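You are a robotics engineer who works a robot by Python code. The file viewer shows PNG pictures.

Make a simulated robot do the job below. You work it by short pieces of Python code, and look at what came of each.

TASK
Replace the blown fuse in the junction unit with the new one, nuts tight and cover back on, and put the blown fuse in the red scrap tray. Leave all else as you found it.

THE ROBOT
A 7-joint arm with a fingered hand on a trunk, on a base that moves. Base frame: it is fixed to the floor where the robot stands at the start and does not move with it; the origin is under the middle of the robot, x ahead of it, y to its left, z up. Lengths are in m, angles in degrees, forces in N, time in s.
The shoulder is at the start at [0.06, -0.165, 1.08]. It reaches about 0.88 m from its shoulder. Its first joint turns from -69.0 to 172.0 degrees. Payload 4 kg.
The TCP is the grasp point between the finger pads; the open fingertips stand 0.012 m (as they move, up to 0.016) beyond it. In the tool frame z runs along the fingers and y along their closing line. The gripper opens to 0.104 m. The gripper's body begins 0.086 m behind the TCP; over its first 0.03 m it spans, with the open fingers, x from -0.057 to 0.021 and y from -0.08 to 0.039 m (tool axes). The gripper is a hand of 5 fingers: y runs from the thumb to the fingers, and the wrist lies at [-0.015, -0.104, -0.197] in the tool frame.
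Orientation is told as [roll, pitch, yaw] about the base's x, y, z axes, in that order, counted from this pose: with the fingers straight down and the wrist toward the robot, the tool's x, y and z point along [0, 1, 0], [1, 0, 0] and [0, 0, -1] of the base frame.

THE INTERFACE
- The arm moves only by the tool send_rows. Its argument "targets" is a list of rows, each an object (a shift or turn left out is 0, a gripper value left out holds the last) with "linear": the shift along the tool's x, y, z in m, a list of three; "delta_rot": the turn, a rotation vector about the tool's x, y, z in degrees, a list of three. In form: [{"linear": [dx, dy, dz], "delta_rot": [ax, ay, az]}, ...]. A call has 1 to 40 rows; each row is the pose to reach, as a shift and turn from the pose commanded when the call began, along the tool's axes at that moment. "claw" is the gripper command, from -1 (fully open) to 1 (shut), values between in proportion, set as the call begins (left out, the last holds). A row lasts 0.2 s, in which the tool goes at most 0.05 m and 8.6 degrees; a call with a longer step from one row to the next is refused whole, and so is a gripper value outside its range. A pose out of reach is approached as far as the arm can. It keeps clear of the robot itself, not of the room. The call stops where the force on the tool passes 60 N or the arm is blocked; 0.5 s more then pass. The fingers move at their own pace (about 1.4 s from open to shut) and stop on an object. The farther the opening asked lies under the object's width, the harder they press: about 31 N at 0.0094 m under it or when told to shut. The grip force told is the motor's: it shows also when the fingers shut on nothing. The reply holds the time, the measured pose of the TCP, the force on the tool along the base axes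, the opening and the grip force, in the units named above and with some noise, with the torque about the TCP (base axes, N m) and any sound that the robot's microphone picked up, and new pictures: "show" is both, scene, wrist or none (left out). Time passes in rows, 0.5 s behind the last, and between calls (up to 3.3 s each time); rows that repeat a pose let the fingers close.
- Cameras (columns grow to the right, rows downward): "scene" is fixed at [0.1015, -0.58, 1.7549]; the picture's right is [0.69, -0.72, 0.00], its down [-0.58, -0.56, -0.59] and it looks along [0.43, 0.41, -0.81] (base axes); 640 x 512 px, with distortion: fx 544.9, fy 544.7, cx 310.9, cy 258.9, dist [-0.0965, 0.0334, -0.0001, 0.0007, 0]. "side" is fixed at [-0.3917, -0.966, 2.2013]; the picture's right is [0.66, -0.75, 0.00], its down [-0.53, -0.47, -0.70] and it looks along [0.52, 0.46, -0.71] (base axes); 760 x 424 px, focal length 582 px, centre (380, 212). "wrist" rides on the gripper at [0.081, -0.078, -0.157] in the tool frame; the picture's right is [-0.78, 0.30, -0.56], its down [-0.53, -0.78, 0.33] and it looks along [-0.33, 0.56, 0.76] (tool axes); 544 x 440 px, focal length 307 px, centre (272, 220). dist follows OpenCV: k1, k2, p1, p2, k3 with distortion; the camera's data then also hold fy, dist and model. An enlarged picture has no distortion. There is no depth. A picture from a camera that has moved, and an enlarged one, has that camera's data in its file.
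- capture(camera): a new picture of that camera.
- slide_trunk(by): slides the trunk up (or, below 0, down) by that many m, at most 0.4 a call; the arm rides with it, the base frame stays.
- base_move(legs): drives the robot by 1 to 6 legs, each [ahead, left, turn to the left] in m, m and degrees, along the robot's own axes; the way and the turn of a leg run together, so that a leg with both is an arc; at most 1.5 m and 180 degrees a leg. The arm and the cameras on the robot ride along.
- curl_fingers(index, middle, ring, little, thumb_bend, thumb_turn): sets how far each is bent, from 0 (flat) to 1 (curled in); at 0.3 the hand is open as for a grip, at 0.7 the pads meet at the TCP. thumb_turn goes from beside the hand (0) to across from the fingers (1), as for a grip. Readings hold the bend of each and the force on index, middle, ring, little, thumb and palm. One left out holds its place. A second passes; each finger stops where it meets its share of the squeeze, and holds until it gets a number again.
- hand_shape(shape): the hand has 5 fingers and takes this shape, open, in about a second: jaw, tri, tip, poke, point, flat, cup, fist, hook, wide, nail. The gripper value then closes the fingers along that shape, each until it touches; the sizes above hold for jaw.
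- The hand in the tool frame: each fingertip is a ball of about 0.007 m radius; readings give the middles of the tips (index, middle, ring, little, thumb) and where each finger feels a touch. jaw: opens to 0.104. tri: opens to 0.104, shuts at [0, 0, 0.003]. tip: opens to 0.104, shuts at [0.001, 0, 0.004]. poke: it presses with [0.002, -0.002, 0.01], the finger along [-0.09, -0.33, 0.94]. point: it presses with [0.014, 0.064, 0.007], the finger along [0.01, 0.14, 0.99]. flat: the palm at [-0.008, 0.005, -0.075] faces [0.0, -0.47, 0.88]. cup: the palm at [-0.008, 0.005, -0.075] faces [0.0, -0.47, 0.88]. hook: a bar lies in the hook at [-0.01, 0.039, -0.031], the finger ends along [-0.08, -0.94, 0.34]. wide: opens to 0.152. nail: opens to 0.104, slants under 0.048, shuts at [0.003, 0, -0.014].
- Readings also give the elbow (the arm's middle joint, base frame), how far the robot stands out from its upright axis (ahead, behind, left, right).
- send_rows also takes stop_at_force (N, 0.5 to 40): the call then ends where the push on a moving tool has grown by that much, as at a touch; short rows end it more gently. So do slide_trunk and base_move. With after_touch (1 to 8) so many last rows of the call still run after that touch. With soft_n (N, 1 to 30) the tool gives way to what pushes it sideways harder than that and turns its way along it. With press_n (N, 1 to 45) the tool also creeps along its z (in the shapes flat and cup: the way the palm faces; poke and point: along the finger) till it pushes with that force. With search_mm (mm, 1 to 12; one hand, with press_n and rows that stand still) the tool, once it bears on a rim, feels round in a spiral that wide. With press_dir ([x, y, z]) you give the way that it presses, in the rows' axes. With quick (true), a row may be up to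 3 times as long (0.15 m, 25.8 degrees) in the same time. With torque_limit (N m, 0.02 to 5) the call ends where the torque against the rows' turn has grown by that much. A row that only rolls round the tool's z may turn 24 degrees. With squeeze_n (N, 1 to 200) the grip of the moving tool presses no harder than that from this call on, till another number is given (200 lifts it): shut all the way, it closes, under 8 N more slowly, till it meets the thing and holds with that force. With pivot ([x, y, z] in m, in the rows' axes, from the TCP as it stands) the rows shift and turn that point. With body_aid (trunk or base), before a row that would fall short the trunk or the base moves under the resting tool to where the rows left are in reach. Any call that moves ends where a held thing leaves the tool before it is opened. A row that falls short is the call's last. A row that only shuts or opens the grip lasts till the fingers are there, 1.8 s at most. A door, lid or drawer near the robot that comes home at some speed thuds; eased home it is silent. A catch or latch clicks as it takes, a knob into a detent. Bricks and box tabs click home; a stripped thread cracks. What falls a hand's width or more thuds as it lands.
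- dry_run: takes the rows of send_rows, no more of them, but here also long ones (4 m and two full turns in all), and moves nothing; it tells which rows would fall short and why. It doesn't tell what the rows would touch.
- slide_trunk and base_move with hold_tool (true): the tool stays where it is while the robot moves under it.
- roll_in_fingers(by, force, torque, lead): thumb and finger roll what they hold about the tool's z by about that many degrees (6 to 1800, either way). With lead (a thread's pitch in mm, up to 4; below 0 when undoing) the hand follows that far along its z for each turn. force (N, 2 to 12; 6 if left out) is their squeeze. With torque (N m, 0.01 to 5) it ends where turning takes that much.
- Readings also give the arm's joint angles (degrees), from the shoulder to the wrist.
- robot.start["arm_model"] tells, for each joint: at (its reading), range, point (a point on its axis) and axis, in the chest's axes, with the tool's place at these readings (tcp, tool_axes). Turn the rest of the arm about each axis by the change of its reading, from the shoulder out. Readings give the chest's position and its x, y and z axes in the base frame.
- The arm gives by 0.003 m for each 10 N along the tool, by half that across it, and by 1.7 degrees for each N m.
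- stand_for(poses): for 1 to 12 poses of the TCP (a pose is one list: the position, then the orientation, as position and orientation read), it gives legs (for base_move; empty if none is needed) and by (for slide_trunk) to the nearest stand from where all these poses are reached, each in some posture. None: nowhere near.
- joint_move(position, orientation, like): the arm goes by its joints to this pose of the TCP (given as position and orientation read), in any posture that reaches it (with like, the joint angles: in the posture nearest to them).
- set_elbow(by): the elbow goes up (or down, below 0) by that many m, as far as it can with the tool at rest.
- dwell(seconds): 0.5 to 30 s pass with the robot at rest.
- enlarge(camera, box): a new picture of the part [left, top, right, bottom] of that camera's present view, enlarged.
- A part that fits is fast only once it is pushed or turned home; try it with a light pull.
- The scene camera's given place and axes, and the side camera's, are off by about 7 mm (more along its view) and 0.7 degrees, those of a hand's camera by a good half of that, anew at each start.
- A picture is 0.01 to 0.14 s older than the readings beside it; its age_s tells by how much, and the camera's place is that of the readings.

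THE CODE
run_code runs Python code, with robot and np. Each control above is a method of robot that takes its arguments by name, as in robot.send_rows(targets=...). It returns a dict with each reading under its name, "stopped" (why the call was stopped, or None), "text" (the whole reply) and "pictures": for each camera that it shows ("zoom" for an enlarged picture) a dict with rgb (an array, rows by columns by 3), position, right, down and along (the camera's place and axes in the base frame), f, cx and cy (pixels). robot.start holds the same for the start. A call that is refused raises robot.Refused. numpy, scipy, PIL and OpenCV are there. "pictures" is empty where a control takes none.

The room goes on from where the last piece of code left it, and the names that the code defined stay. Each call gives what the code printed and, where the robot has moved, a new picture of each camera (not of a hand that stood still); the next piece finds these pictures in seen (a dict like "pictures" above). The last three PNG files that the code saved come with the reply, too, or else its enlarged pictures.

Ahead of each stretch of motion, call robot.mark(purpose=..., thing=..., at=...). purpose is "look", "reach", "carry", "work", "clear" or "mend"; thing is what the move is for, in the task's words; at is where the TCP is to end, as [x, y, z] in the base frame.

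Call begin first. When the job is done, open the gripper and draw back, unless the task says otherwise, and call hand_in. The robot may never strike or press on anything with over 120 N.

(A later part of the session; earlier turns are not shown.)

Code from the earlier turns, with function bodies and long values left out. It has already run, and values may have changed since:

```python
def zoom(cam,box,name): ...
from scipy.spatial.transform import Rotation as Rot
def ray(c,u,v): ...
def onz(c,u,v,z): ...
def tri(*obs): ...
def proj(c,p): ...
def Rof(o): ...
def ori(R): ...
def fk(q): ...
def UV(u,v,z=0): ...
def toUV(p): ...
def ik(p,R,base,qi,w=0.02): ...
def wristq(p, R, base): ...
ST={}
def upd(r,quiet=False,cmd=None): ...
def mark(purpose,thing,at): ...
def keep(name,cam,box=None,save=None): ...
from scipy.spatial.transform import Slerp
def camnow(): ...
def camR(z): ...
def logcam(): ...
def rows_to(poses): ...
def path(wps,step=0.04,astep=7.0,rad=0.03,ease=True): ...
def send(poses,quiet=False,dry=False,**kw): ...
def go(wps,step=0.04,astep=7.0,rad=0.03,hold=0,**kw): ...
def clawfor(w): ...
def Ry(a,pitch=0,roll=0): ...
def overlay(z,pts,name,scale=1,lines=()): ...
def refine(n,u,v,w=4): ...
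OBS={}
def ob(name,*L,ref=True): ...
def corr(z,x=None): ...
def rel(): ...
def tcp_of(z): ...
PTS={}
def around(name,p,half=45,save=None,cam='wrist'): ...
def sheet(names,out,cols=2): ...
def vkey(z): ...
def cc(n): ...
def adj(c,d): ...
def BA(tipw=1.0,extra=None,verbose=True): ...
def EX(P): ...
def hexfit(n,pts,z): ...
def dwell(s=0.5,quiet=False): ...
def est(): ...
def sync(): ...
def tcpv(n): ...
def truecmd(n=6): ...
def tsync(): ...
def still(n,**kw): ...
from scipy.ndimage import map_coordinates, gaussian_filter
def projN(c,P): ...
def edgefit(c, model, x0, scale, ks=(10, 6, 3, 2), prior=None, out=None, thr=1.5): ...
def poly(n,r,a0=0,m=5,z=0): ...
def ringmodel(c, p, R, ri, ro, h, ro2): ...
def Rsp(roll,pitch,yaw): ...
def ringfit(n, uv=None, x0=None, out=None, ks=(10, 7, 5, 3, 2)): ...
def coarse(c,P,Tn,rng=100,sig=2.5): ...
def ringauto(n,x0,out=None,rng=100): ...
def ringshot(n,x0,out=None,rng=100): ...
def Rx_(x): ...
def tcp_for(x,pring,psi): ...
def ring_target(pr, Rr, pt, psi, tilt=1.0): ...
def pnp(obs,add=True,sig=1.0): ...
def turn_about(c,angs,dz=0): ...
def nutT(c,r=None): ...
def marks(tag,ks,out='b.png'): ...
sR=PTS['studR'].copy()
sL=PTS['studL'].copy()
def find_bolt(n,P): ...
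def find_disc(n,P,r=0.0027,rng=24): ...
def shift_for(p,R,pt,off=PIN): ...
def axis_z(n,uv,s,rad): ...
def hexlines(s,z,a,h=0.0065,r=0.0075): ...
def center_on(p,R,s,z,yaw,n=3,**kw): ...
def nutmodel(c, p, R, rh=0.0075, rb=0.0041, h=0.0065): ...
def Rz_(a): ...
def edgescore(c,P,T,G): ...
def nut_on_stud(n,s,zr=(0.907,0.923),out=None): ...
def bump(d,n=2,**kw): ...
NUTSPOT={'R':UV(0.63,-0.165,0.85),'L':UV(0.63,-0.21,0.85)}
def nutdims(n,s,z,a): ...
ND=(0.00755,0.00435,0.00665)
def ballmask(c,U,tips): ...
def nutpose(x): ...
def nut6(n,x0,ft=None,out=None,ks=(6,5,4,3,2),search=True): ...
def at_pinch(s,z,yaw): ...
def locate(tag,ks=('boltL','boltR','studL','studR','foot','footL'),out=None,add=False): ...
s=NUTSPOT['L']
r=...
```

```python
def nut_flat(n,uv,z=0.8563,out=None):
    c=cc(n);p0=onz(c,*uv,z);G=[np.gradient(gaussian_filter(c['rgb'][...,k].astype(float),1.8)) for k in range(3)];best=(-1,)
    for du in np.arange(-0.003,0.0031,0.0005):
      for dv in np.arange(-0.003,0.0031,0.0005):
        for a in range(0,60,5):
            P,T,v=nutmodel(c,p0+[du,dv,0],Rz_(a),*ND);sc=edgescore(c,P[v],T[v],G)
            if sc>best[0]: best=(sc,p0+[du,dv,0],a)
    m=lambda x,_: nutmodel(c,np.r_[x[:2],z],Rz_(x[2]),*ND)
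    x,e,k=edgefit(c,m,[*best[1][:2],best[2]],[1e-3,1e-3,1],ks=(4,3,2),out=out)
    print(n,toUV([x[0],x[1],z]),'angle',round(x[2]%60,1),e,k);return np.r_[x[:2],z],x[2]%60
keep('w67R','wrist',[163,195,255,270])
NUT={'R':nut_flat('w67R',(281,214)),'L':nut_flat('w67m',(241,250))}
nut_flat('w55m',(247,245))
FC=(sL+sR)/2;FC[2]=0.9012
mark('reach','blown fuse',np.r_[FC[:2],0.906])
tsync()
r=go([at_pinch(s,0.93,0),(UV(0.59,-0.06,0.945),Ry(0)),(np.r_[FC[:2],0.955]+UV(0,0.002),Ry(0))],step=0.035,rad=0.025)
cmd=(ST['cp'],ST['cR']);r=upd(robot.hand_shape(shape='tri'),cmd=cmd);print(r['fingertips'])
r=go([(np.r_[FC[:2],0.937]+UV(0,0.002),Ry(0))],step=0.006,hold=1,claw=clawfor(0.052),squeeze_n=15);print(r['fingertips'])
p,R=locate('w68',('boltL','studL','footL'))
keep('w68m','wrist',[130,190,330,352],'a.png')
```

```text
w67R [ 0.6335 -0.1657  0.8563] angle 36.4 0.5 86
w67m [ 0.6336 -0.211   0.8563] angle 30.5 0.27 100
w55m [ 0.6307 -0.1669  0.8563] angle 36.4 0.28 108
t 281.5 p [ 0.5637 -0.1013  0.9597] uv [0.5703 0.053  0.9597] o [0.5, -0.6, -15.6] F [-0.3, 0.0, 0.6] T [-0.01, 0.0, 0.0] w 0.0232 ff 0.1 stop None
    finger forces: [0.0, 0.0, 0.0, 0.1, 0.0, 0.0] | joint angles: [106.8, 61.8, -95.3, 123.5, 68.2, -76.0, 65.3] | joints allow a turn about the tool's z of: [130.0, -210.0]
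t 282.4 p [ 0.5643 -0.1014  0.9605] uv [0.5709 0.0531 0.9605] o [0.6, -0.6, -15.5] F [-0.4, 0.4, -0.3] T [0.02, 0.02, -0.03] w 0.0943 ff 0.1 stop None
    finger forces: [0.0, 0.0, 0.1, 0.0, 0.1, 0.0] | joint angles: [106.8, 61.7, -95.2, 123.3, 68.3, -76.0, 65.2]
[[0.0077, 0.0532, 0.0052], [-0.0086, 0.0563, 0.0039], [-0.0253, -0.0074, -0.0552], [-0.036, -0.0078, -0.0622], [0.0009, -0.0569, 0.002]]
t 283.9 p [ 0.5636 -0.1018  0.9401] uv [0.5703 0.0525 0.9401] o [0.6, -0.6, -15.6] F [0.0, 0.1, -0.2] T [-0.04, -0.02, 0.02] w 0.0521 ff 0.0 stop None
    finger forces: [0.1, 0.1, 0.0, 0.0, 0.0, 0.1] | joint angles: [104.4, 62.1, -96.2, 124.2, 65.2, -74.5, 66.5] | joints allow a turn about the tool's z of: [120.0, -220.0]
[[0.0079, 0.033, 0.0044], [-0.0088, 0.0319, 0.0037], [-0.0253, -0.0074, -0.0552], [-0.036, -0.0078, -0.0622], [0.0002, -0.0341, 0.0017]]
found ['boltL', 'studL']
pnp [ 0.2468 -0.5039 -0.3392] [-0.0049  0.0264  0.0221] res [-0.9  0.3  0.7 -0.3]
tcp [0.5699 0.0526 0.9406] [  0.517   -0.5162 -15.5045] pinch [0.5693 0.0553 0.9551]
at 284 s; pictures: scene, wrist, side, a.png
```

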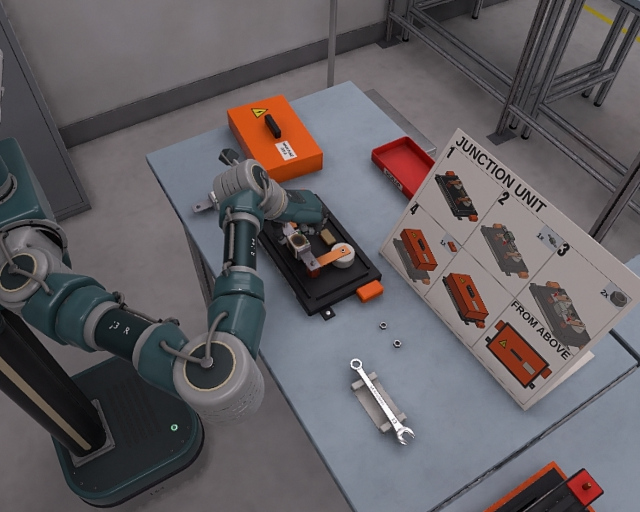

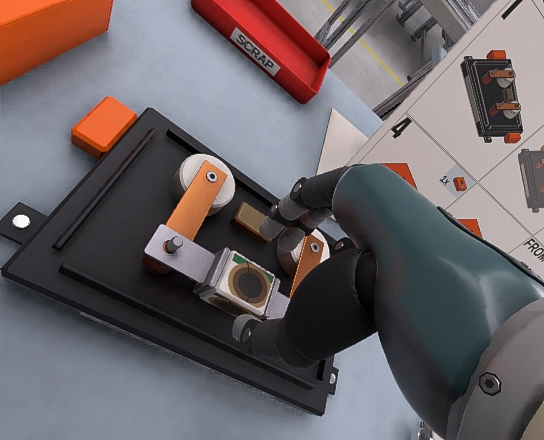

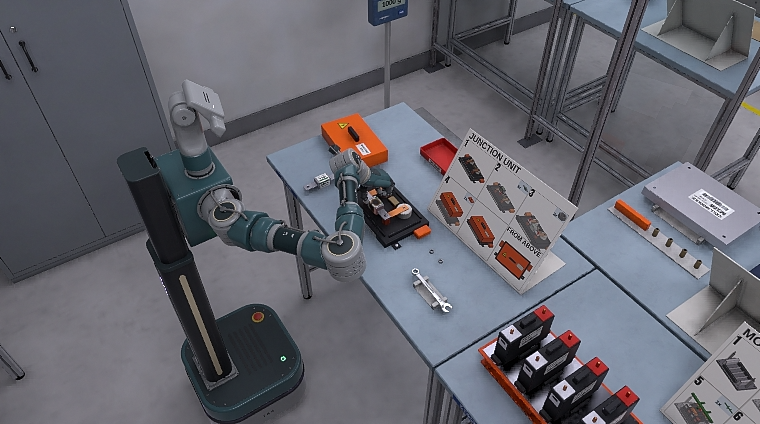

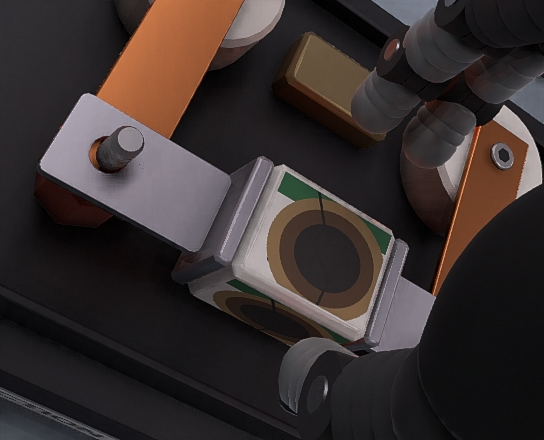

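```python
keep('w68b','wrist',[138,208,230,283],'a.png')
c=cc('w68b');cm=cc('w68m')
F0=toUV(FC)
for zz in (0.9015,0.9025):
    print(zz,[np.round((toUV(onz(cm,*uv,zz))-F0)[:2]*1000,1) for uv in [(120,116),(200,160),(80,194),(160,235),(75,108),(48,150),(232,178),(192,251),(420,287)]])
for zz in (0.916,0.918,0.920):
    print(zz,[np.round((toUV(onz(cm,*uv,zz))-F0)[:2]*1000,1) for uv in [(280,166),(393,229),(355,337),(245,268),(261,157),(214,257),(408,244),(372,346)]])
print(tri((cc('w68m'),283,172),(cc('w11m'),224,249)),tri((cc('w68m'),283,172),(cc('w21L'),662-544,337)))
```

```text
0.9015 [array([ 9.6, 59.2]), array([10.3, 35.9]), array([-12.9,  58. ]), array([-12.4,  36.4]), array([ 5.4, 69.5]), array([-7.3, 69.6]), array([10.5, 26. ]), array([-12.1,  27.3]), array([ 11. , -39.4])]
0.9025 [array([ 9.1, 59.4]), array([ 9.8, 36.1]), array([-13.2,  58.2]), array([-12.7,  36.6]), array([ 4.9, 69.6]), array([-7.6, 69.7]), array([10. , 26.3]), array([-12.4,  27.6]), array([ 10.5, -38.8])]
0.916 [array([13.5, 19.8]), array([ 15. , -17.2]), array([-16.5, -16.5]), array([-14.6,  17.6]), array([12.9, 25.5]), array([-15.9,  25.8]), array([ 13.5, -23.1]), array([-16.5, -22. ])]
0.918 [array([12.5, 20.5]), array([ 13.9, -16.1]), array([-17.2, -15.5]), array([-15.3,  18.3]), array([11.9, 26.1]), array([-16.6,  26.4]), array([ 12.4, -21.9]), array([-17.2, -20.8])]
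0.92 [array([11.4, 21.2]), array([ 12.9, -15.1]), array([-17.9, -14.4]), array([-16.,  19.]), array([10.8, 26.7]), array([-17.3,  27. ]), array([ 11.4, -20.8]), array([-17.9, -19.7])]
(array([ 0.5834, -0.09  ,  0.9131]), [0.0003, 0.0003]) (array([ 0.5831, -0.0896,  0.9154]), [0.0008, 0.0008])
at 284 s; pictures: a.png
```

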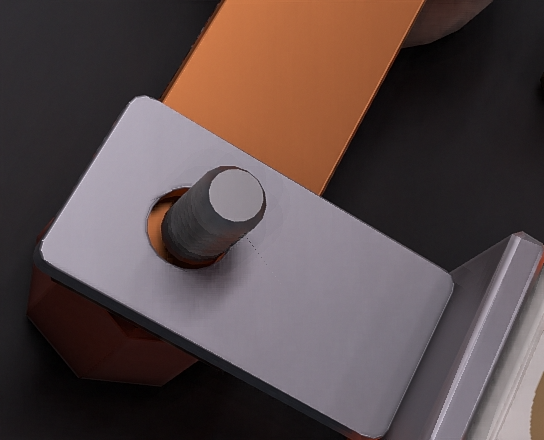

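```python
def goto_meas(p,R,pt,Rt,n=4,hold=1,**kw):
    # p,R measured now; pt,Rt wanted
    D=Rt@R.T;tp=np.array(pt)+D@(ST['cp']-p);tR=D@ST['cR'];p0=ST['cp'].copy();sl=Slerp([0,1],Rot.from_matrix([ST['cR'],tR]));ps=[]
    for i in range(1,n+1):
        t=i/n;t=1-(1-t)**1.5;a=min(1,1.4*t);ps.append((p0+(tp-p0)*[a,a,t],sl(a).as_matrix()))
    return send(ps+[ps[-1]]*hold,**kw)
r=goto_meas(p,R,UV(0.5720,0.0520,0.9055),Ry(0.5),claw=clawfor(0.046))
p,R=locate('w69',('boltL','studL'))
r=still(4,claw=1.0,squeeze_n=15);print(r['fingertips'])
keep('w70m','wrist',[150,170,350,332],'a.png')
```

```text
t 285.3 p [ 0.5676 -0.1018  0.9055] uv [0.5742 0.0536 0.9055] o [0.3, -0.3, -15.0] F [-0.5, -0.2, -0.4] T [0.03, 0.0, 0.0] w 0.0464 ff 0.1 stop None
    finger forces: [0.0, 0.1, 0.0, 0.0, 0.0, 0.0] | joint angles: [101.2, 61.9, -99.3, 124.0, 60.4, -71.0, 68.0] | joints allow a turn about the tool's z of: [120.0, -220.0]
found ['boltL', 'studL']
pnp [-0.2949 -1.0089  0.1321] [-0.018   0.0139  0.0424] res [-0.8 -0.4  0.7  0.4]
tcp [0.5733 0.0528 0.9065] [  0.2931  -0.1548 -15.0381] pinch [0.5728 0.0556 0.921 ]
t 287.4 p [ 0.5679 -0.1035  0.9079] uv [0.5749 0.052  0.9079] o [0.3, -0.3, -15.0] F [1.0, -0.4, 1.1] T [-0.02, -0.02, -0.02] w 0.0249 ff 15.0 stop None
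    mean force: [0.36, -0.24, 0.16] | finger forces: [7.9, 6.7, 0.1, 0.1, 13.7, 0.0] | touch: [[0.0087, 0.0127, 0.0034], [-0.0088, 0.0131, 0.0038], -, -, [0.0003, -0.0194, 0.0027]] | joint angles: [101.2, 61.9, -99.2, 123.9, 60.5, -71.0, 67.9] | joints allow a turn about the tool's z of: [120.0, -220.0]
[[0.0088, 0.0189, 0.0038], [-0.0089, 0.0186, 0.0044], [-0.0252, -0.0073, -0.0632], [-0.036, -0.007, -0.0682], [0.0003, -0.0243, 0.0028]]
at 287 s; pictures: scene, wrist, side, a.png
```

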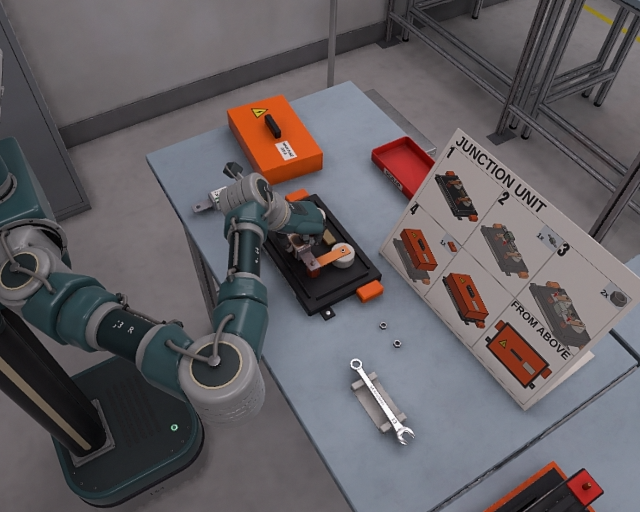

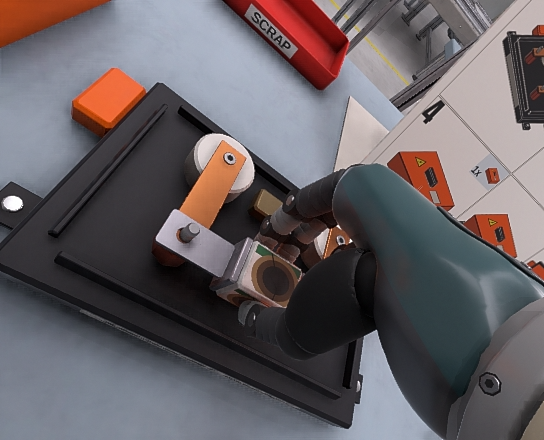

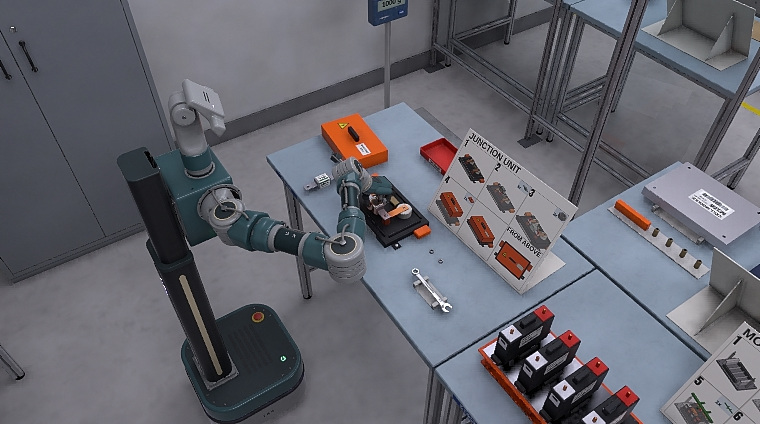

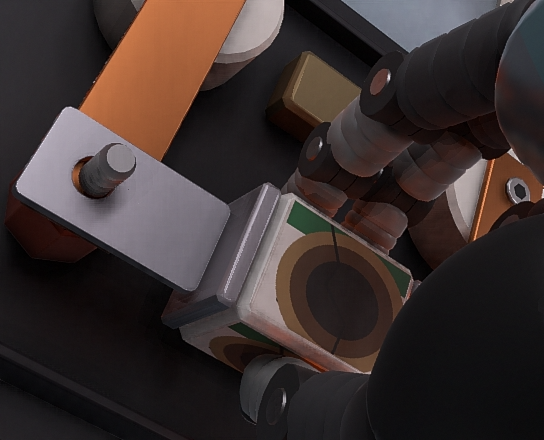

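```python
TRAY=UV(0.915,0.135,0.875)
mark('carry','blown fuse',TRAY)
tsync();p0=ST['cp'].copy()
r=send([(p0+[0,0,dz],ST['cR']) for dz in (0.002,0.006,0.011,0.016,0.022)],stop_at_force=7);print(r['fingertips'])
keep('w71m','wrist',[150,170,350,332],'a.png')
for n,uvs in (('w1a',[(160,133),(176,55),(330,305),(332,223)]),('s_tray',[(104,186),(309,101)])):
    print([toUV(onz(cc(n),*uv,0.8835)) for uv in uvs])
for pit in (-12,-16,-20):
    send(path([(UV(0.60,0.065,0.96),Ry(0)),(TRAY+UV(-0.02,0,0.075),Ry(0,pit*0.96,-pit*-0.27)),(TRAY,Ry(0,pit*0.96,-pit*-0.27))],step=0.035),dry=True)
print(ori(Rot.from_rotvec(UV(0,1)*np.radians(-16)).as_matrix()@Ry(0)))
```

```text
t 288.9 p [ 0.5663 -0.1022  0.9259] uv [0.573  0.0529 0.9259] o [0.2, -0.3, -15.0] F [0.3, -0.3, -1.4] T [-0.01, 0.03, 0.0] w 0.0252 ff 15.2 stop None
    finger forces: [7.6, 6.8, 0.1, 0.1, 14.4, 0.0] | touch: [[0.009, 0.0134, 0.0041], [-0.0092, 0.0127, 0.0046], -, -, [0.0004, -0.0193, 0.0032]] | joint angles: [103.0, 61.8, -97.5, 123.8, 63.5, -73.0, 66.6] | joints allow a turn about the tool's z of: [120.0, -220.0]
[[0.0088, 0.0189, 0.0038], [-0.0089, 0.0186, 0.0044], [-0.0241, -0.0048, -0.0651], [-0.0375, -0.0065, -0.0698], [0.0003, -0.0243, 0.0028]]
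[array([0.86  , 0.229 , 0.8835]), array([0.9607, 0.2286, 0.8835]), array([0.8655, 0.0441, 0.8835]), array([0.9639, 0.0435, 0.8835])]
[array([0.8675, 0.2227, 0.8835]), array([0.9681, 0.2225, 0.8835])]
14 rows every row is in reach
fingertips at the last pose, as now bent (base frame): [[0.939, -0.113, 0.876], [0.933, -0.13, 0.877], [0.895, -0.132, 0.941], [0.89, -0.142, 0.946], [0.896, -0.11, 0.869]]
14 rows every row is in reach
fingertips at the last pose, as now bent (base frame): [[0.939, -0.113, 0.877], [0.933, -0.13, 0.878], [0.891, -0.129, 0.94], [0.885, -0.14, 0.945], [0.897, -0.11, 0.867]]
14 rows every row is in reach
fingertips at the last pose, as now bent (base frame): [[0.939, -0.113, 0.878], [0.933, -0.13, 0.88], [0.887, -0.127, 0.938], [0.881, -0.137, 0.944], [0.897, -0.11, 0.866]]
[  0.  -16.  -15.5]
at 289 s; pictures: scene, wrist, side, a.png
```

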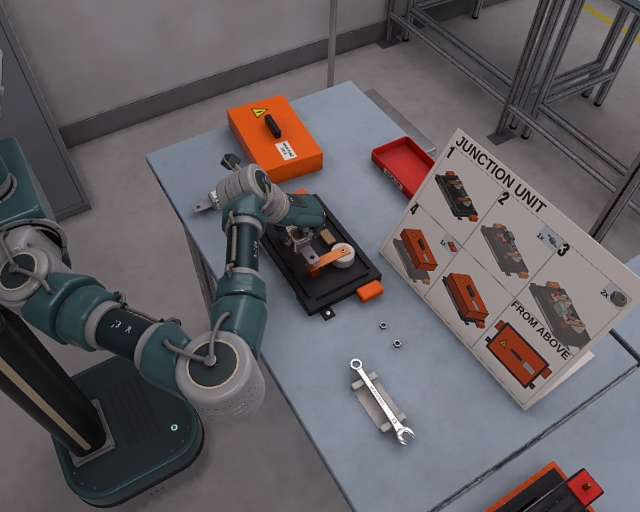

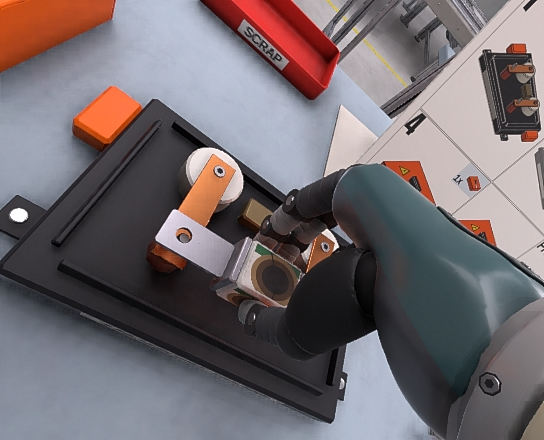

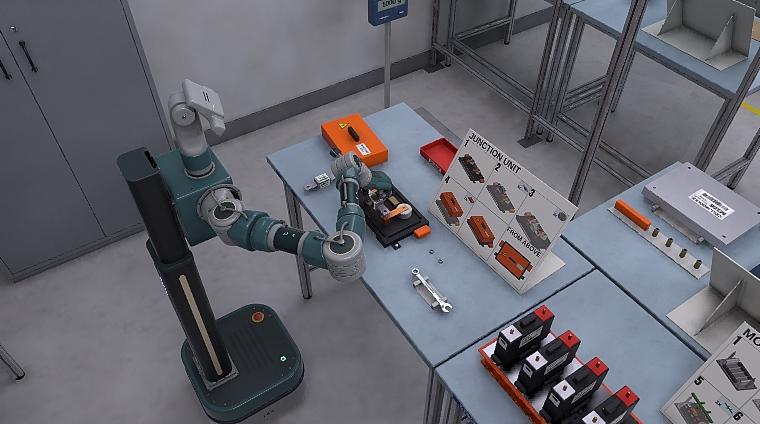

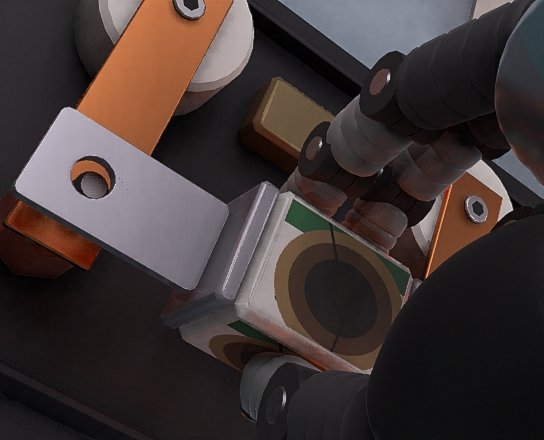

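```python
keep('w71b','wrist',[146,200,238,275]);keep('w71','wrist')
Rt=Ry(0,-12)
T0=UV(0.916,0.135,0)
r=go([(UV(0.61,0.068,0.965),Ry(0)),(T0+UV(-0.01,0,0.945),Rt),(T0+[0,0,0.897],Rt)],step=0.04,rad=0.025)
keep('w72','wrist',save='a.png')
r=go([(T0+[0,0,0.866],Rt)],step=0.005,stop_at_force=3)
```

```text
t 292.4 p [ 0.9199 -0.1164  0.8987] uv [0.9176 0.1337 0.8987] o [0.1, -11.9, -15.6] F [0.0, 0.7, -1.1] T [-0.01, 0.0, 0.03] w 0.0256 ff 15.0 stop None
    finger forces: [7.6, 6.9, 0.1, 0.1, 14.8, 0.0] | touch: [[0.0078, 0.013, 0.0046], [-0.0084, 0.0131, 0.0041], -, -, [-0.0021, -0.0187, 0.0032]] | joint angles: [89.8, 7.6, -92.0, 26.7, 70.3, -43.4, 28.9] | joints allow a turn about the tool's z of: [20.0, -10.0]
t 294.3 p [ 0.9186 -0.1164  0.8797] uv [0.9163 0.1333 0.8797] o [0.2, -11.8, -15.6] F [0.3, 0.1, 0.6] T [-0.01, 0.02, 0.02] w 0.0252 ff 14.7 stop stopped in row 7: the force on the tool changed by as much as was asked; the commanded pose now lies on the row's line, as far along as the tool got
    finger forces: [7.6, 6.5, 0.0, 0.1, 14.1, 0.0] | touch: [[0.0079, 0.0127, 0.0043], [-0.0089, 0.013, 0.0032], -, -, [0.0002, -0.0194, 0.003]] | joint angles: [87.9, 7.1, -91.5, 25.6, 69.3, -41.9, 28.9] | joints allow a turn about the tool's z of: [20.0, -10.0] | stopped in row 7: the force on the tool changed by as much as was asked; the commanded pose now lies on the row's line, as far along as the tool got
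at 294 s; pictures: scene, wrist, side, a.png
```

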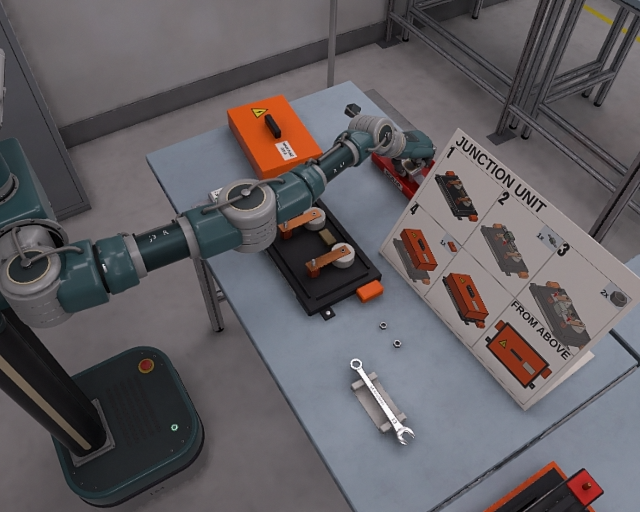

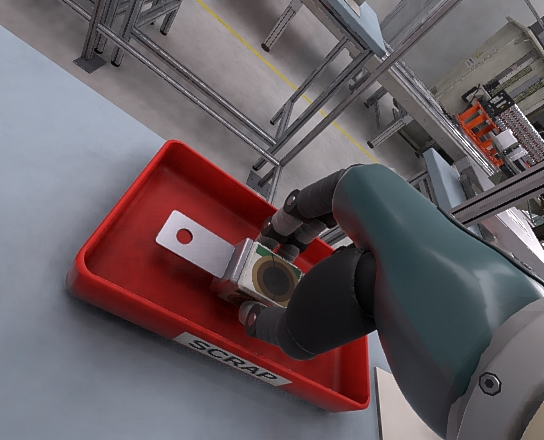

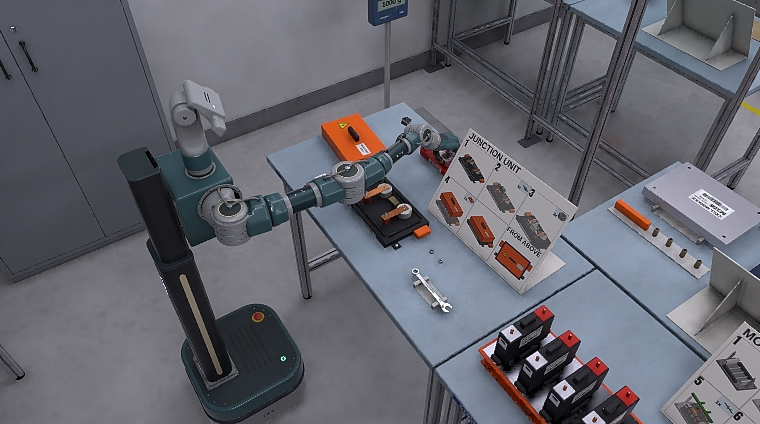

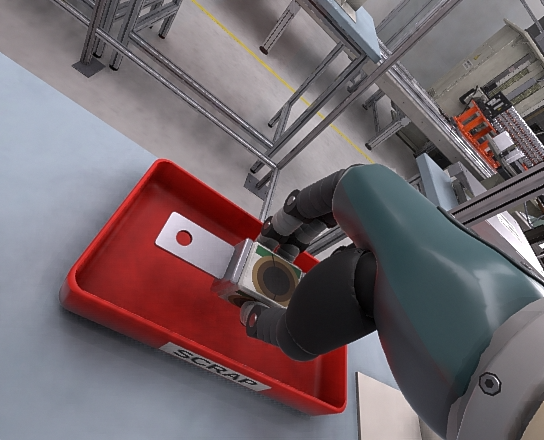

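```python
mark('clear','blown fuse',T0+[0,0,0.95])
tsync();r=still(2,claw=clawfor(0.040))
NF=(PTS['nfFar']+PTS['nfNear'])/2;d=toUV(PTS['nfFar'])-toUV(PTS['nfNear']);NFA=np.degrees(np.arctan2(d[1],d[0]));print(toUV(NF),NFA,np.linalg.norm(d))
for sg in (-1,1):
    Rg=Ry(NFA+90*sg)
    ps=path([(T0+UV(-0.008,0,0.95),Rt),(UV(0.70,0.19,0.97),Ry(25*sg)),(np.r_[NF[:2],0.95],Rg),(np.r_[NF[:2],0.872],Rg)],step=0.04)
    send(ps,dry=True)
    print(wristq(np.r_[NF[:2],0.872],Rg,(0.1215,0.1975,-15.1,1.08)))
```

```text
t 296.0 p [ 0.9202 -0.1159  0.8786] uv [0.9177 0.1342 0.8786] o [0.2, -11.9, -15.6] F [-0.2, -0.4, 0.4] T [-0.01, 0.01, -0.02] w 0.0388 ff 0.1 stop None
    mean force: [0.06, -0.11, 0.16] | finger forces: [0.0, 0.1, 0.0, 0.0, 0.0, 0.1] | joint angles: [87.9, 7.2, -91.6, 25.8, 69.1, -41.8, 29.2] | joints allow a turn about the tool's z of: [20.0, -10.0]
[0.5019 0.2769 0.8682] -1.054885754688858 0.11180746377576903
20 rows every row is in reach
fingertips at the last pose, as now bent (base frame): [[0.556, 0.102, 0.867], [0.54, 0.106, 0.867], [0.534, 0.143, 0.927], [0.524, 0.148, 0.932], [0.564, 0.157, 0.867]]
(array([ 118.9703,   -6.279 , -123.5043,   91.9105,  117.9318,  -93.7084,
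        172.    ]), np.float64(0.0006608003638160153), np.float64(1.726021991999005e-09))
20 rows every row is in reach
fingertips at the last pose, as now bent (base frame): [[0.556, 0.158, 0.866], [0.572, 0.153, 0.866], [0.579, 0.118, 0.927], [0.589, 0.113, 0.932], [0.548, 0.103, 0.868]]
(array([ 80.2811,  36.7998, -80.3099, 110.8503,  94.7715, -60.763 ,
       -17.6748]), np.float64(0.00040944797942866026), np.float64(33.14972338245322))
at 296 s; pictures: scene, wrist, side
```

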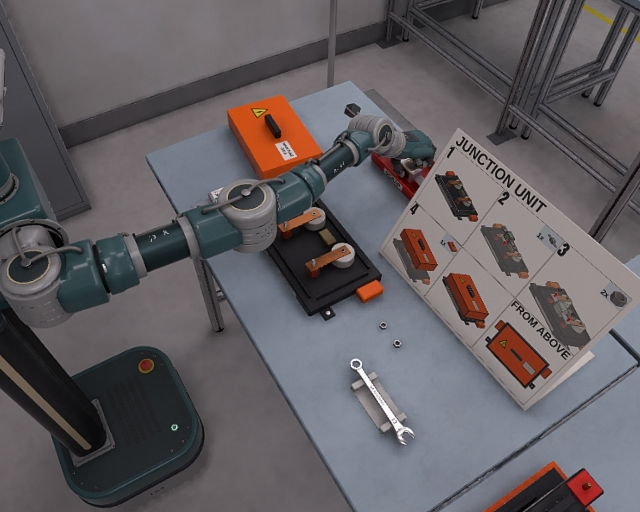

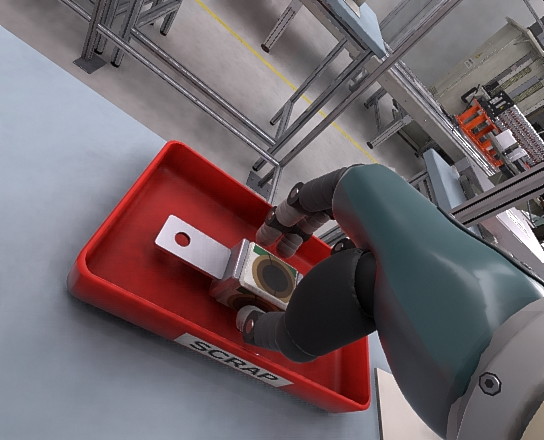

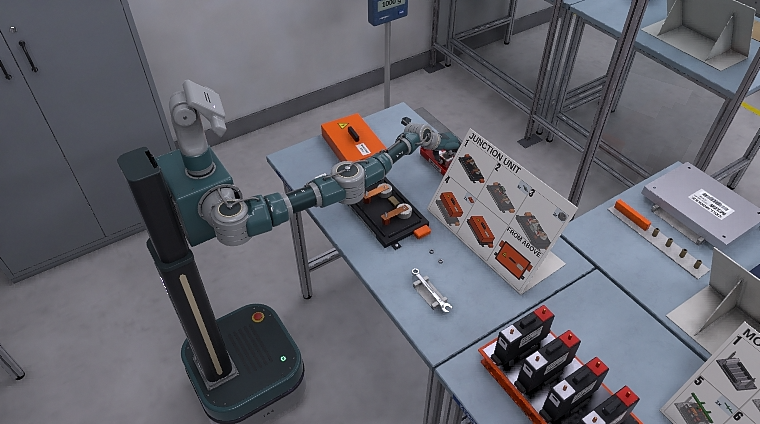

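```python
mark('reach','new fuse',np.r_[NF[:2],0.872])
Rg=Ry(-85)
WP=[(T0+UV(-0.008,0,0.955),Rt),(UV(0.70,0.18,0.975),Ry(-22)),(np.r_[NF[:2],0.955],Rg),(np.r_[NF[:2],0.905],Rg)]
r=go(WP,step=0.04,rad=0.025,hold=1)
r=still(1,claw=clawfor(0.05),quiet=True) if False else r
keep('w73','wrist');around('w73h',PTS['nfFar'],46,'a.png');around('w73m',NF,110,'b.png')
keep('s_tray2','scene',[355,120,461,205],'c.png')
```

```text
t 301.0 p [0.5576 0.1277 0.9013] uv [0.5032 0.2721 0.9013] o [-0.2, -0.6, -100.1] F [-0.8, 0.7, 0.3] T [-0.04, -0.02, -0.01] w 0.0385 ff 0.0 stop None
    finger forces: [0.0, 0.1, 0.0, 0.0, 0.0, 0.1] | joint angles: [116.9, -2.0, -115.1, 94.3, 110.9, -101.7, 169.6] | joints allow a turn about the tool's z of: [30.0, -340.0]
at 301 s; pictures: scene, wrist, side, a.png, b.png, c.png
```

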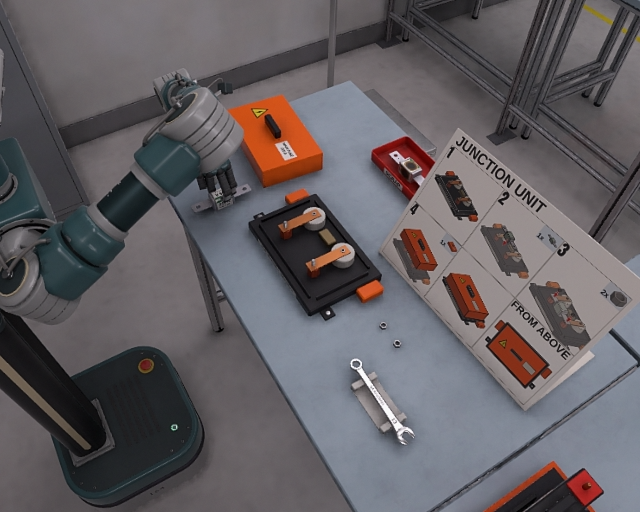

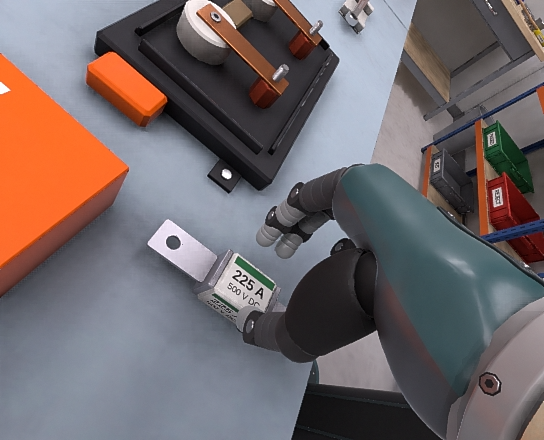

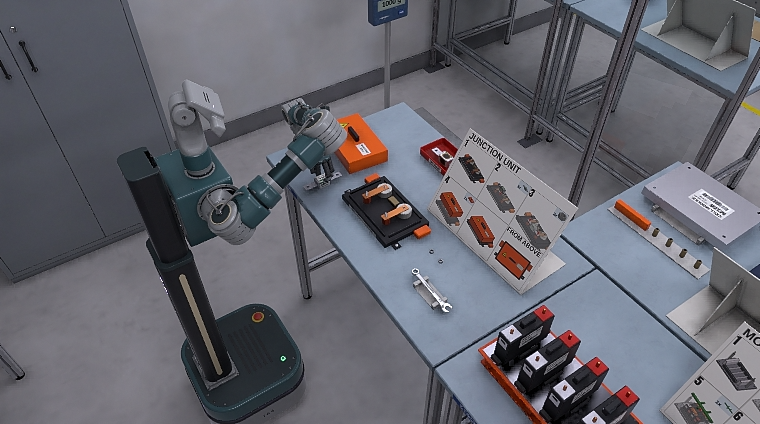

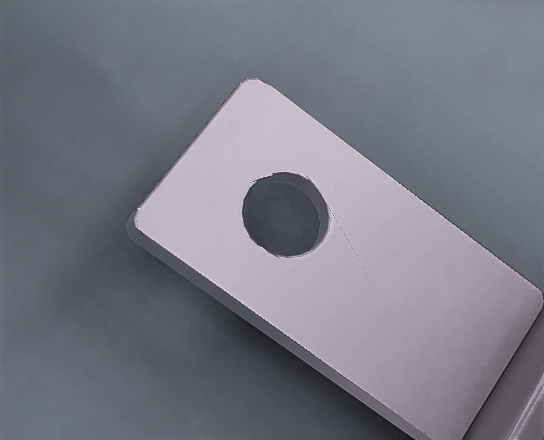

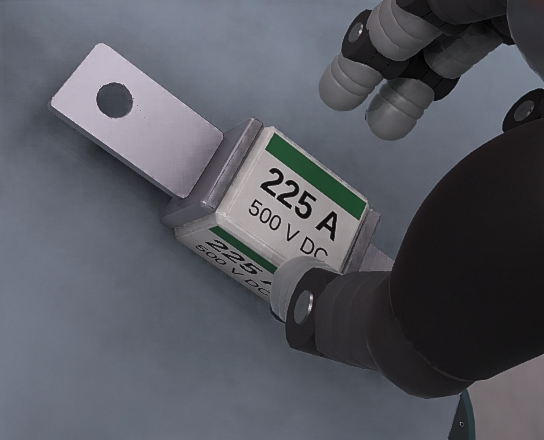

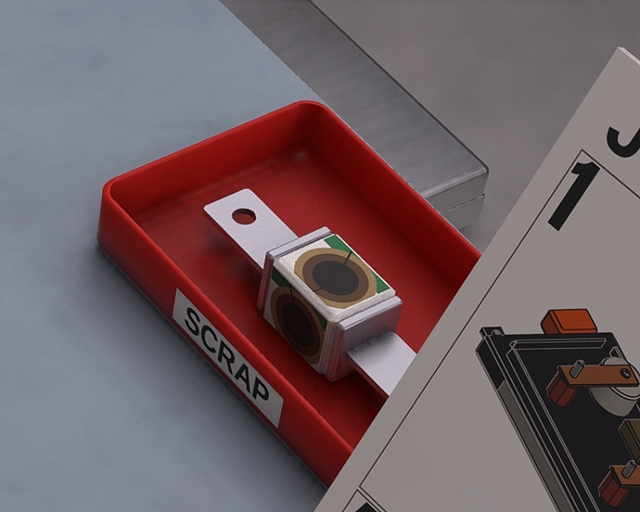

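```python
around('w73footL',PTS['footL'],46);around('w73studL',PTS['studL'],46)
p,R=locate('w73',('boltL','studL','studR','footL'),out='c.png')
keep('w73f','wrist',[138,205,298,335])
def seg(a,b,n):
    a=np.array(a,float);b=np.array(b,float);t=(np.arange(n)+0.5)/n;return a+(b-a)*t[:,None],np.tile((b-a)/np.linalg.norm(b-a),(n,1))
FD=dict(w=0.0112,L=0.069,rh=0.005,a=0.0165,a2=0.0165,b1=-0.0135,b2=-0.0075,h=0.0148)
def fusemodel(c,p,R,D,tips=()):
    w,L,rh,a,a2,b1,b2,h=[D[k] for k in ('w','L','rh','a','a2','b1','b2','h')]
    S=[seg([0.029,w,0],[L-0.003,w,0],30),seg([0.029,-w,0],[L-0.003,-w,0],30),seg([L,-w+0.003,0],[L,w-0.003,0],16)]
    A,T=poly(36,rh,m=1);S.append((A+[0.0559,0,0],T))
    S+=[seg([-a2+0.001,b1,h],[a-0.001,b1,h],20),seg([-a2+0.001,b2,h],[a-0.001,b2,h],20),seg([a,b1+0.0007,h],[a,b2-0.0007,h],8),seg([-a2,b1+0.0007,h],[-a2,b2-0.0007,h],8)]
    P=np.concatenate([s[0] for s in S])@R.T+p;T=np.concatenate([s[1] for s in S])@R.T
    return P,T,ballmask(c,projN(c,P),tips)
c=cc('w73f');ZB=0.8672
hp=onz(cc('w73h'),286,215,ZB);print('hole',toUV(hp),toUV(PTS['nfFar']))
Rf=Rz_(NFA);pf=hp-Rf@[0.0559,0,0]
cm=cc('w73m')
for uv in [(275,134),(367,204),(361,221),(265,150)]: print(Rf.T@(onz(cm,*uv,ZB+0.0148)-pf)*1000)
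for uv in [(130,66),(200,119),(70,122),(160,187),(85,62),(60,93)]: print(Rf.T@(onz(cm,*uv,ZB)-pf)*1000)
```

```text
found ['boltL', 'studL', 'studR', 'footL']
pnp [0.8858 0.5483 0.3528] [ 0.0197 -0.0547  0.0553] res [ 0.6 -0.6 -0.2 -0.6 -0.5  0.2 -0.1  1.5]
tcp [0.5022 0.2728 0.902 ] [  -0.251    -0.5212 -100.0839] pinch [0.505  0.2736 0.9165]
hole [0.5577 0.2749 0.8672] [0.5578 0.2759 0.8682]
[ 16.9107 -13.3463  14.8   ]
[-17.9126 -13.5926  14.8   ]
[-18.3628  -8.0741  14.8   ]
[17.1403 -7.5819 14.8   ]
[ 58.2176 -10.7259   0.    ]
[ 33.8305 -10.6301   0.    ]
[61.6317 11.8667  0.    ]
[32.8456 12.1596  0.    ]
[68.1514 -3.8035  0.    ]
[68.0879  7.1582  0.    ]
at 301 s; pictures: c.png
```

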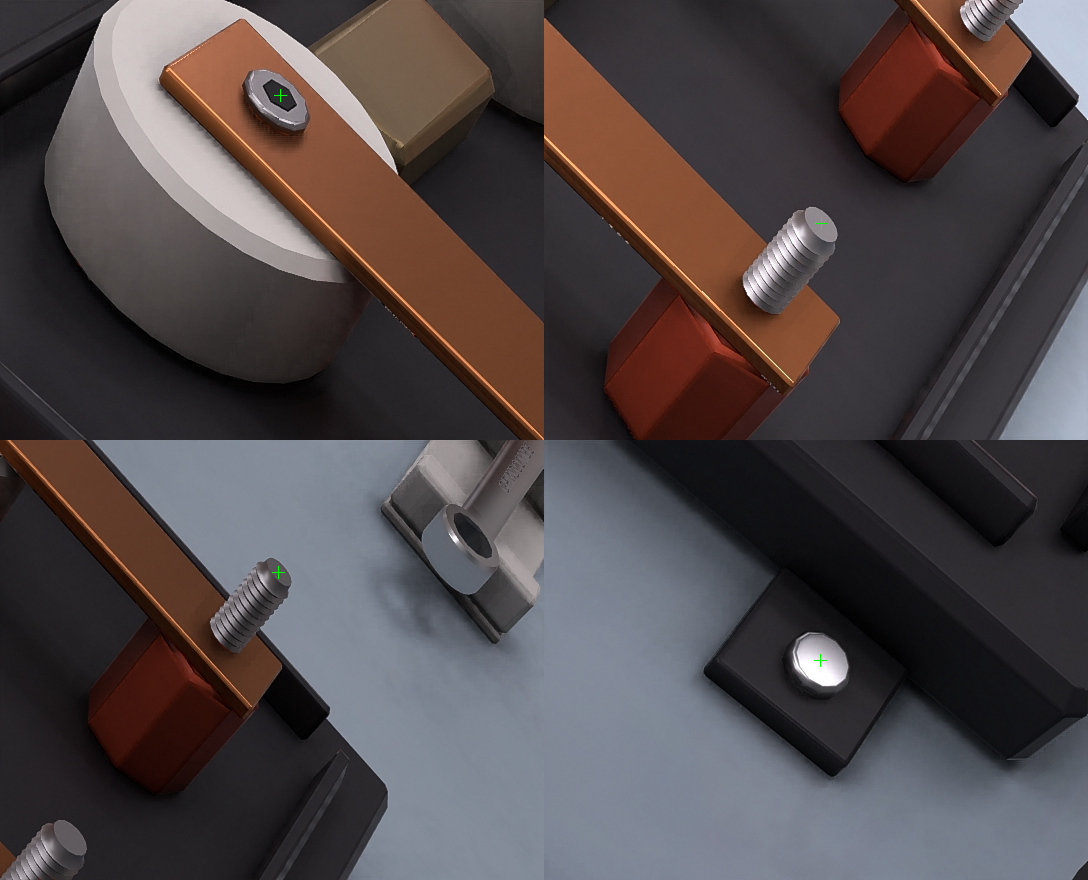

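```python
for k in ('boltL','studL','studR'):
    uv=find_bolt('w73'+k,PTS[k]) if k[0]=='b' else find_disc('w73'+k,PTS[k],0.003,20)[0];OBS[k]['w73'+k]=uv
OBS['nfFar']['w73h']=(286,215)
BA(1.0,EX,verbose=False);print(toUV(PTS['nfFar']),toUV(PTS['nfNear']),toUV(PTS['studL']),toUV(PTS['studR']))
sR=PTS['studR'].copy();sL=PTS['studL'].copy()
ZB=PTS['nfFar'][2];c=cc('w73f');tp,tR=tcpv('w73f');ft=np.array(ST['r']['fingertips']);tips=[(tp+tR@ft[4],0.0095)]
hp=onz(cc('w73h'),286,215,ZB);pf=hp-Rz_(NFA)@[0.0559,0,0]
keys=['w','L','rh','a','a2','b1','b2'];FD.update(w=0.0113,L=0.068,a=0.0172,a2=0.0178,b1=-0.0135,b2=-0.0078)
def m(x,_):
    D=dict(FD);D.update(zip(keys,x[3:]));return fusemodel(c,np.r_[x[:2],ZB],Rz_(x[2]),D,tips)
x,e,k=edgefit(c,m,np.r_[pf[:2],NFA,[FD[k] for k in keys]],[1e-3,1e-3,1]+[1e-3]*7,ks=(6,4,3,2),out='a.png')
print(toUV([x[0],x[1],ZB]),x[2],dict(zip(keys,np.round(x[3:]*1000,2))),e,k)
FD.update(zip(keys,x[3:]));NFP=np.r_[x[:2],ZB];NFA=x[2]
```

```text
cost 39.6 w [ 2.4418 -2.1917 -3.5887] [-0.247   0.1566 -0.2709] s [ 1.2655  4.4075 -3.4998] [ 0.2903  0.0203 -0.1798]
[0.5572 0.2755 0.8687] [0.4454 0.2777 0.8687] [0.5715 0.1075 0.9146] [ 0.5717 -0.0042  0.9146]
[0.5013 0.2765 0.8687] -1.1419305629231944 {'w': np.float64(11.34), 'L': np.float64(68.6), 'rh': np.float64(4.9), 'a': np.float64(17.58), 'a2': np.float64(17.16), 'b1': np.float64(-13.56), 'b2': np.float64(-7.65)} 0.01 168
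at 301 s; pictures: a.png
```

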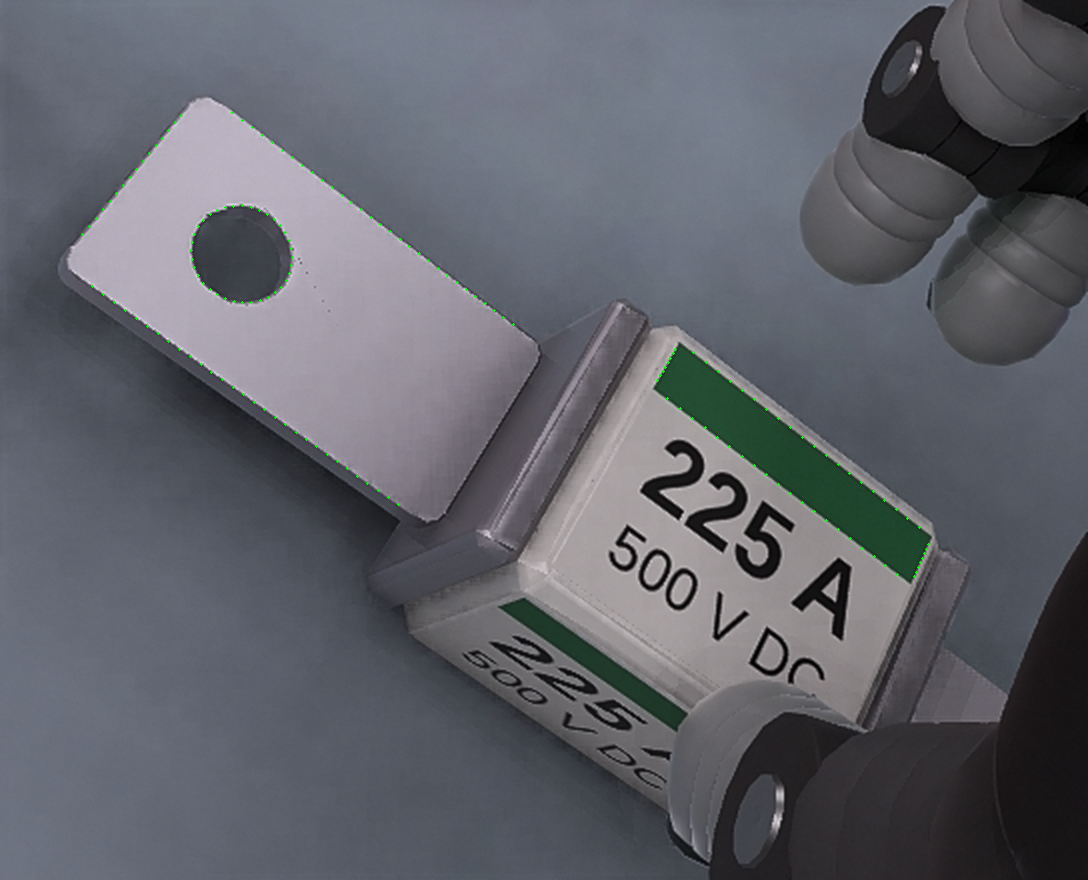

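```python
keys=['w','L','rh','a','h','b1','b2']
def m(x,_):
    D=dict(FD);D.update(zip(keys,x[3:]));D['a2']=D['a'];return fusemodel(c,np.r_[x[:2],ZB],Rz_(x[2]),D,tips)
x,e,k=edgefit(c,m,np.r_[NFP[:2],NFA,[FD[k] for k in keys]],[1e-3,1e-3,1]+[1e-3]*7,ks=(3,2))
FD.update(zip(keys,x[3:]));FD['a2']=FD['a'];print({k:round(v*1000,2) for k,v in FD.items()})
tsync();p,R=tcpv('w73f')
r=goto_meas(p,R,np.r_[NFP[:2],0.8722],Ry(-88.5),n=5,claw=clawfor(0.048))
p,R=locate('w74',('boltL','studL','studR','footL'))
keep('w74f','wrist',[138,190,298,320],'a.png')
if np.linalg.norm(p-np.r_[NFP[:2],0.8722])<0.003:
    r=still(4,claw=1.0,squeeze_n=15);print(r['fingertips'])
    keep('w75f','wrist',[146,190,316,328],'b.png')
```

```text
{'w': np.float64(11.34), 'L': np.float64(68.6), 'rh': np.float64(4.9), 'a': np.float64(17.42), 'a2': np.float64(17.42), 'b1': np.float64(-13.81), 'b2': np.float64(-7.9), 'h': np.float64(14.3)}
t 302.5 p [0.5577 0.134  0.8734] uv [0.5016 0.2782 0.8734] o [0.4, 0.2, -104.0] F [-0.4, -0.4, 0.1] T [-0.01, -0.01, -0.01] w 0.0454 ff 0.1 stop None
    finger forces: [0.0, 0.0, 0.0, 0.0, 0.0, 0.1] | joint angles: [116.2, -4.7, -119.4, 92.9, 113.0, -97.0, 173.0] | joints allow a turn about the tool's z of: [30.0, -150.0]
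found ['studL', 'footL']
pnp [ 0.5272  0.3764 -0.8253] [ 0.0276 -0.0958 -0.0503] res [ 0.6  0.3 -1.  -0.2]
tcp [0.5015 0.2774 0.8733] [   0.6071    0.0554 -104.1069] pinch [0.5042 0.2779 0.8878]
t 304.3 p [0.5577 0.134  0.873 ] uv [0.5016 0.2782 0.873 ] o [0.4, 0.2, -104.0] F [0.2, 0.0, 0.2] T [-0.05, 0.02, 0.02] w 0.0263 ff 15.1 stop None
    mean force: [-0.06, 0.02, -0.08] | finger forces: [7.9, 6.9, 0.1, 0.0, 14.8, 0.1] | touch: [[0.0092, 0.0146, 0.0036], [-0.0088, 0.0151, 0.0044], -, -, [0.0006, -0.0172, 0.0028]] | joint angles: [116.2, -4.7, -119.4, 93.0, 113.0, -97.0, 173.1] | joints allow a turn about the tool's z of: [30.0, -150.0]
[[0.009, 0.02, 0.0038], [-0.0086, 0.0203, 0.0041], [-0.0252, -0.007, -0.0634], [-0.0355, -0.0071, -0.0683], [0.0006, -0.0227, 0.0031]]
at 304 s; pictures: scene, wrist, side, a.png, b.png
```

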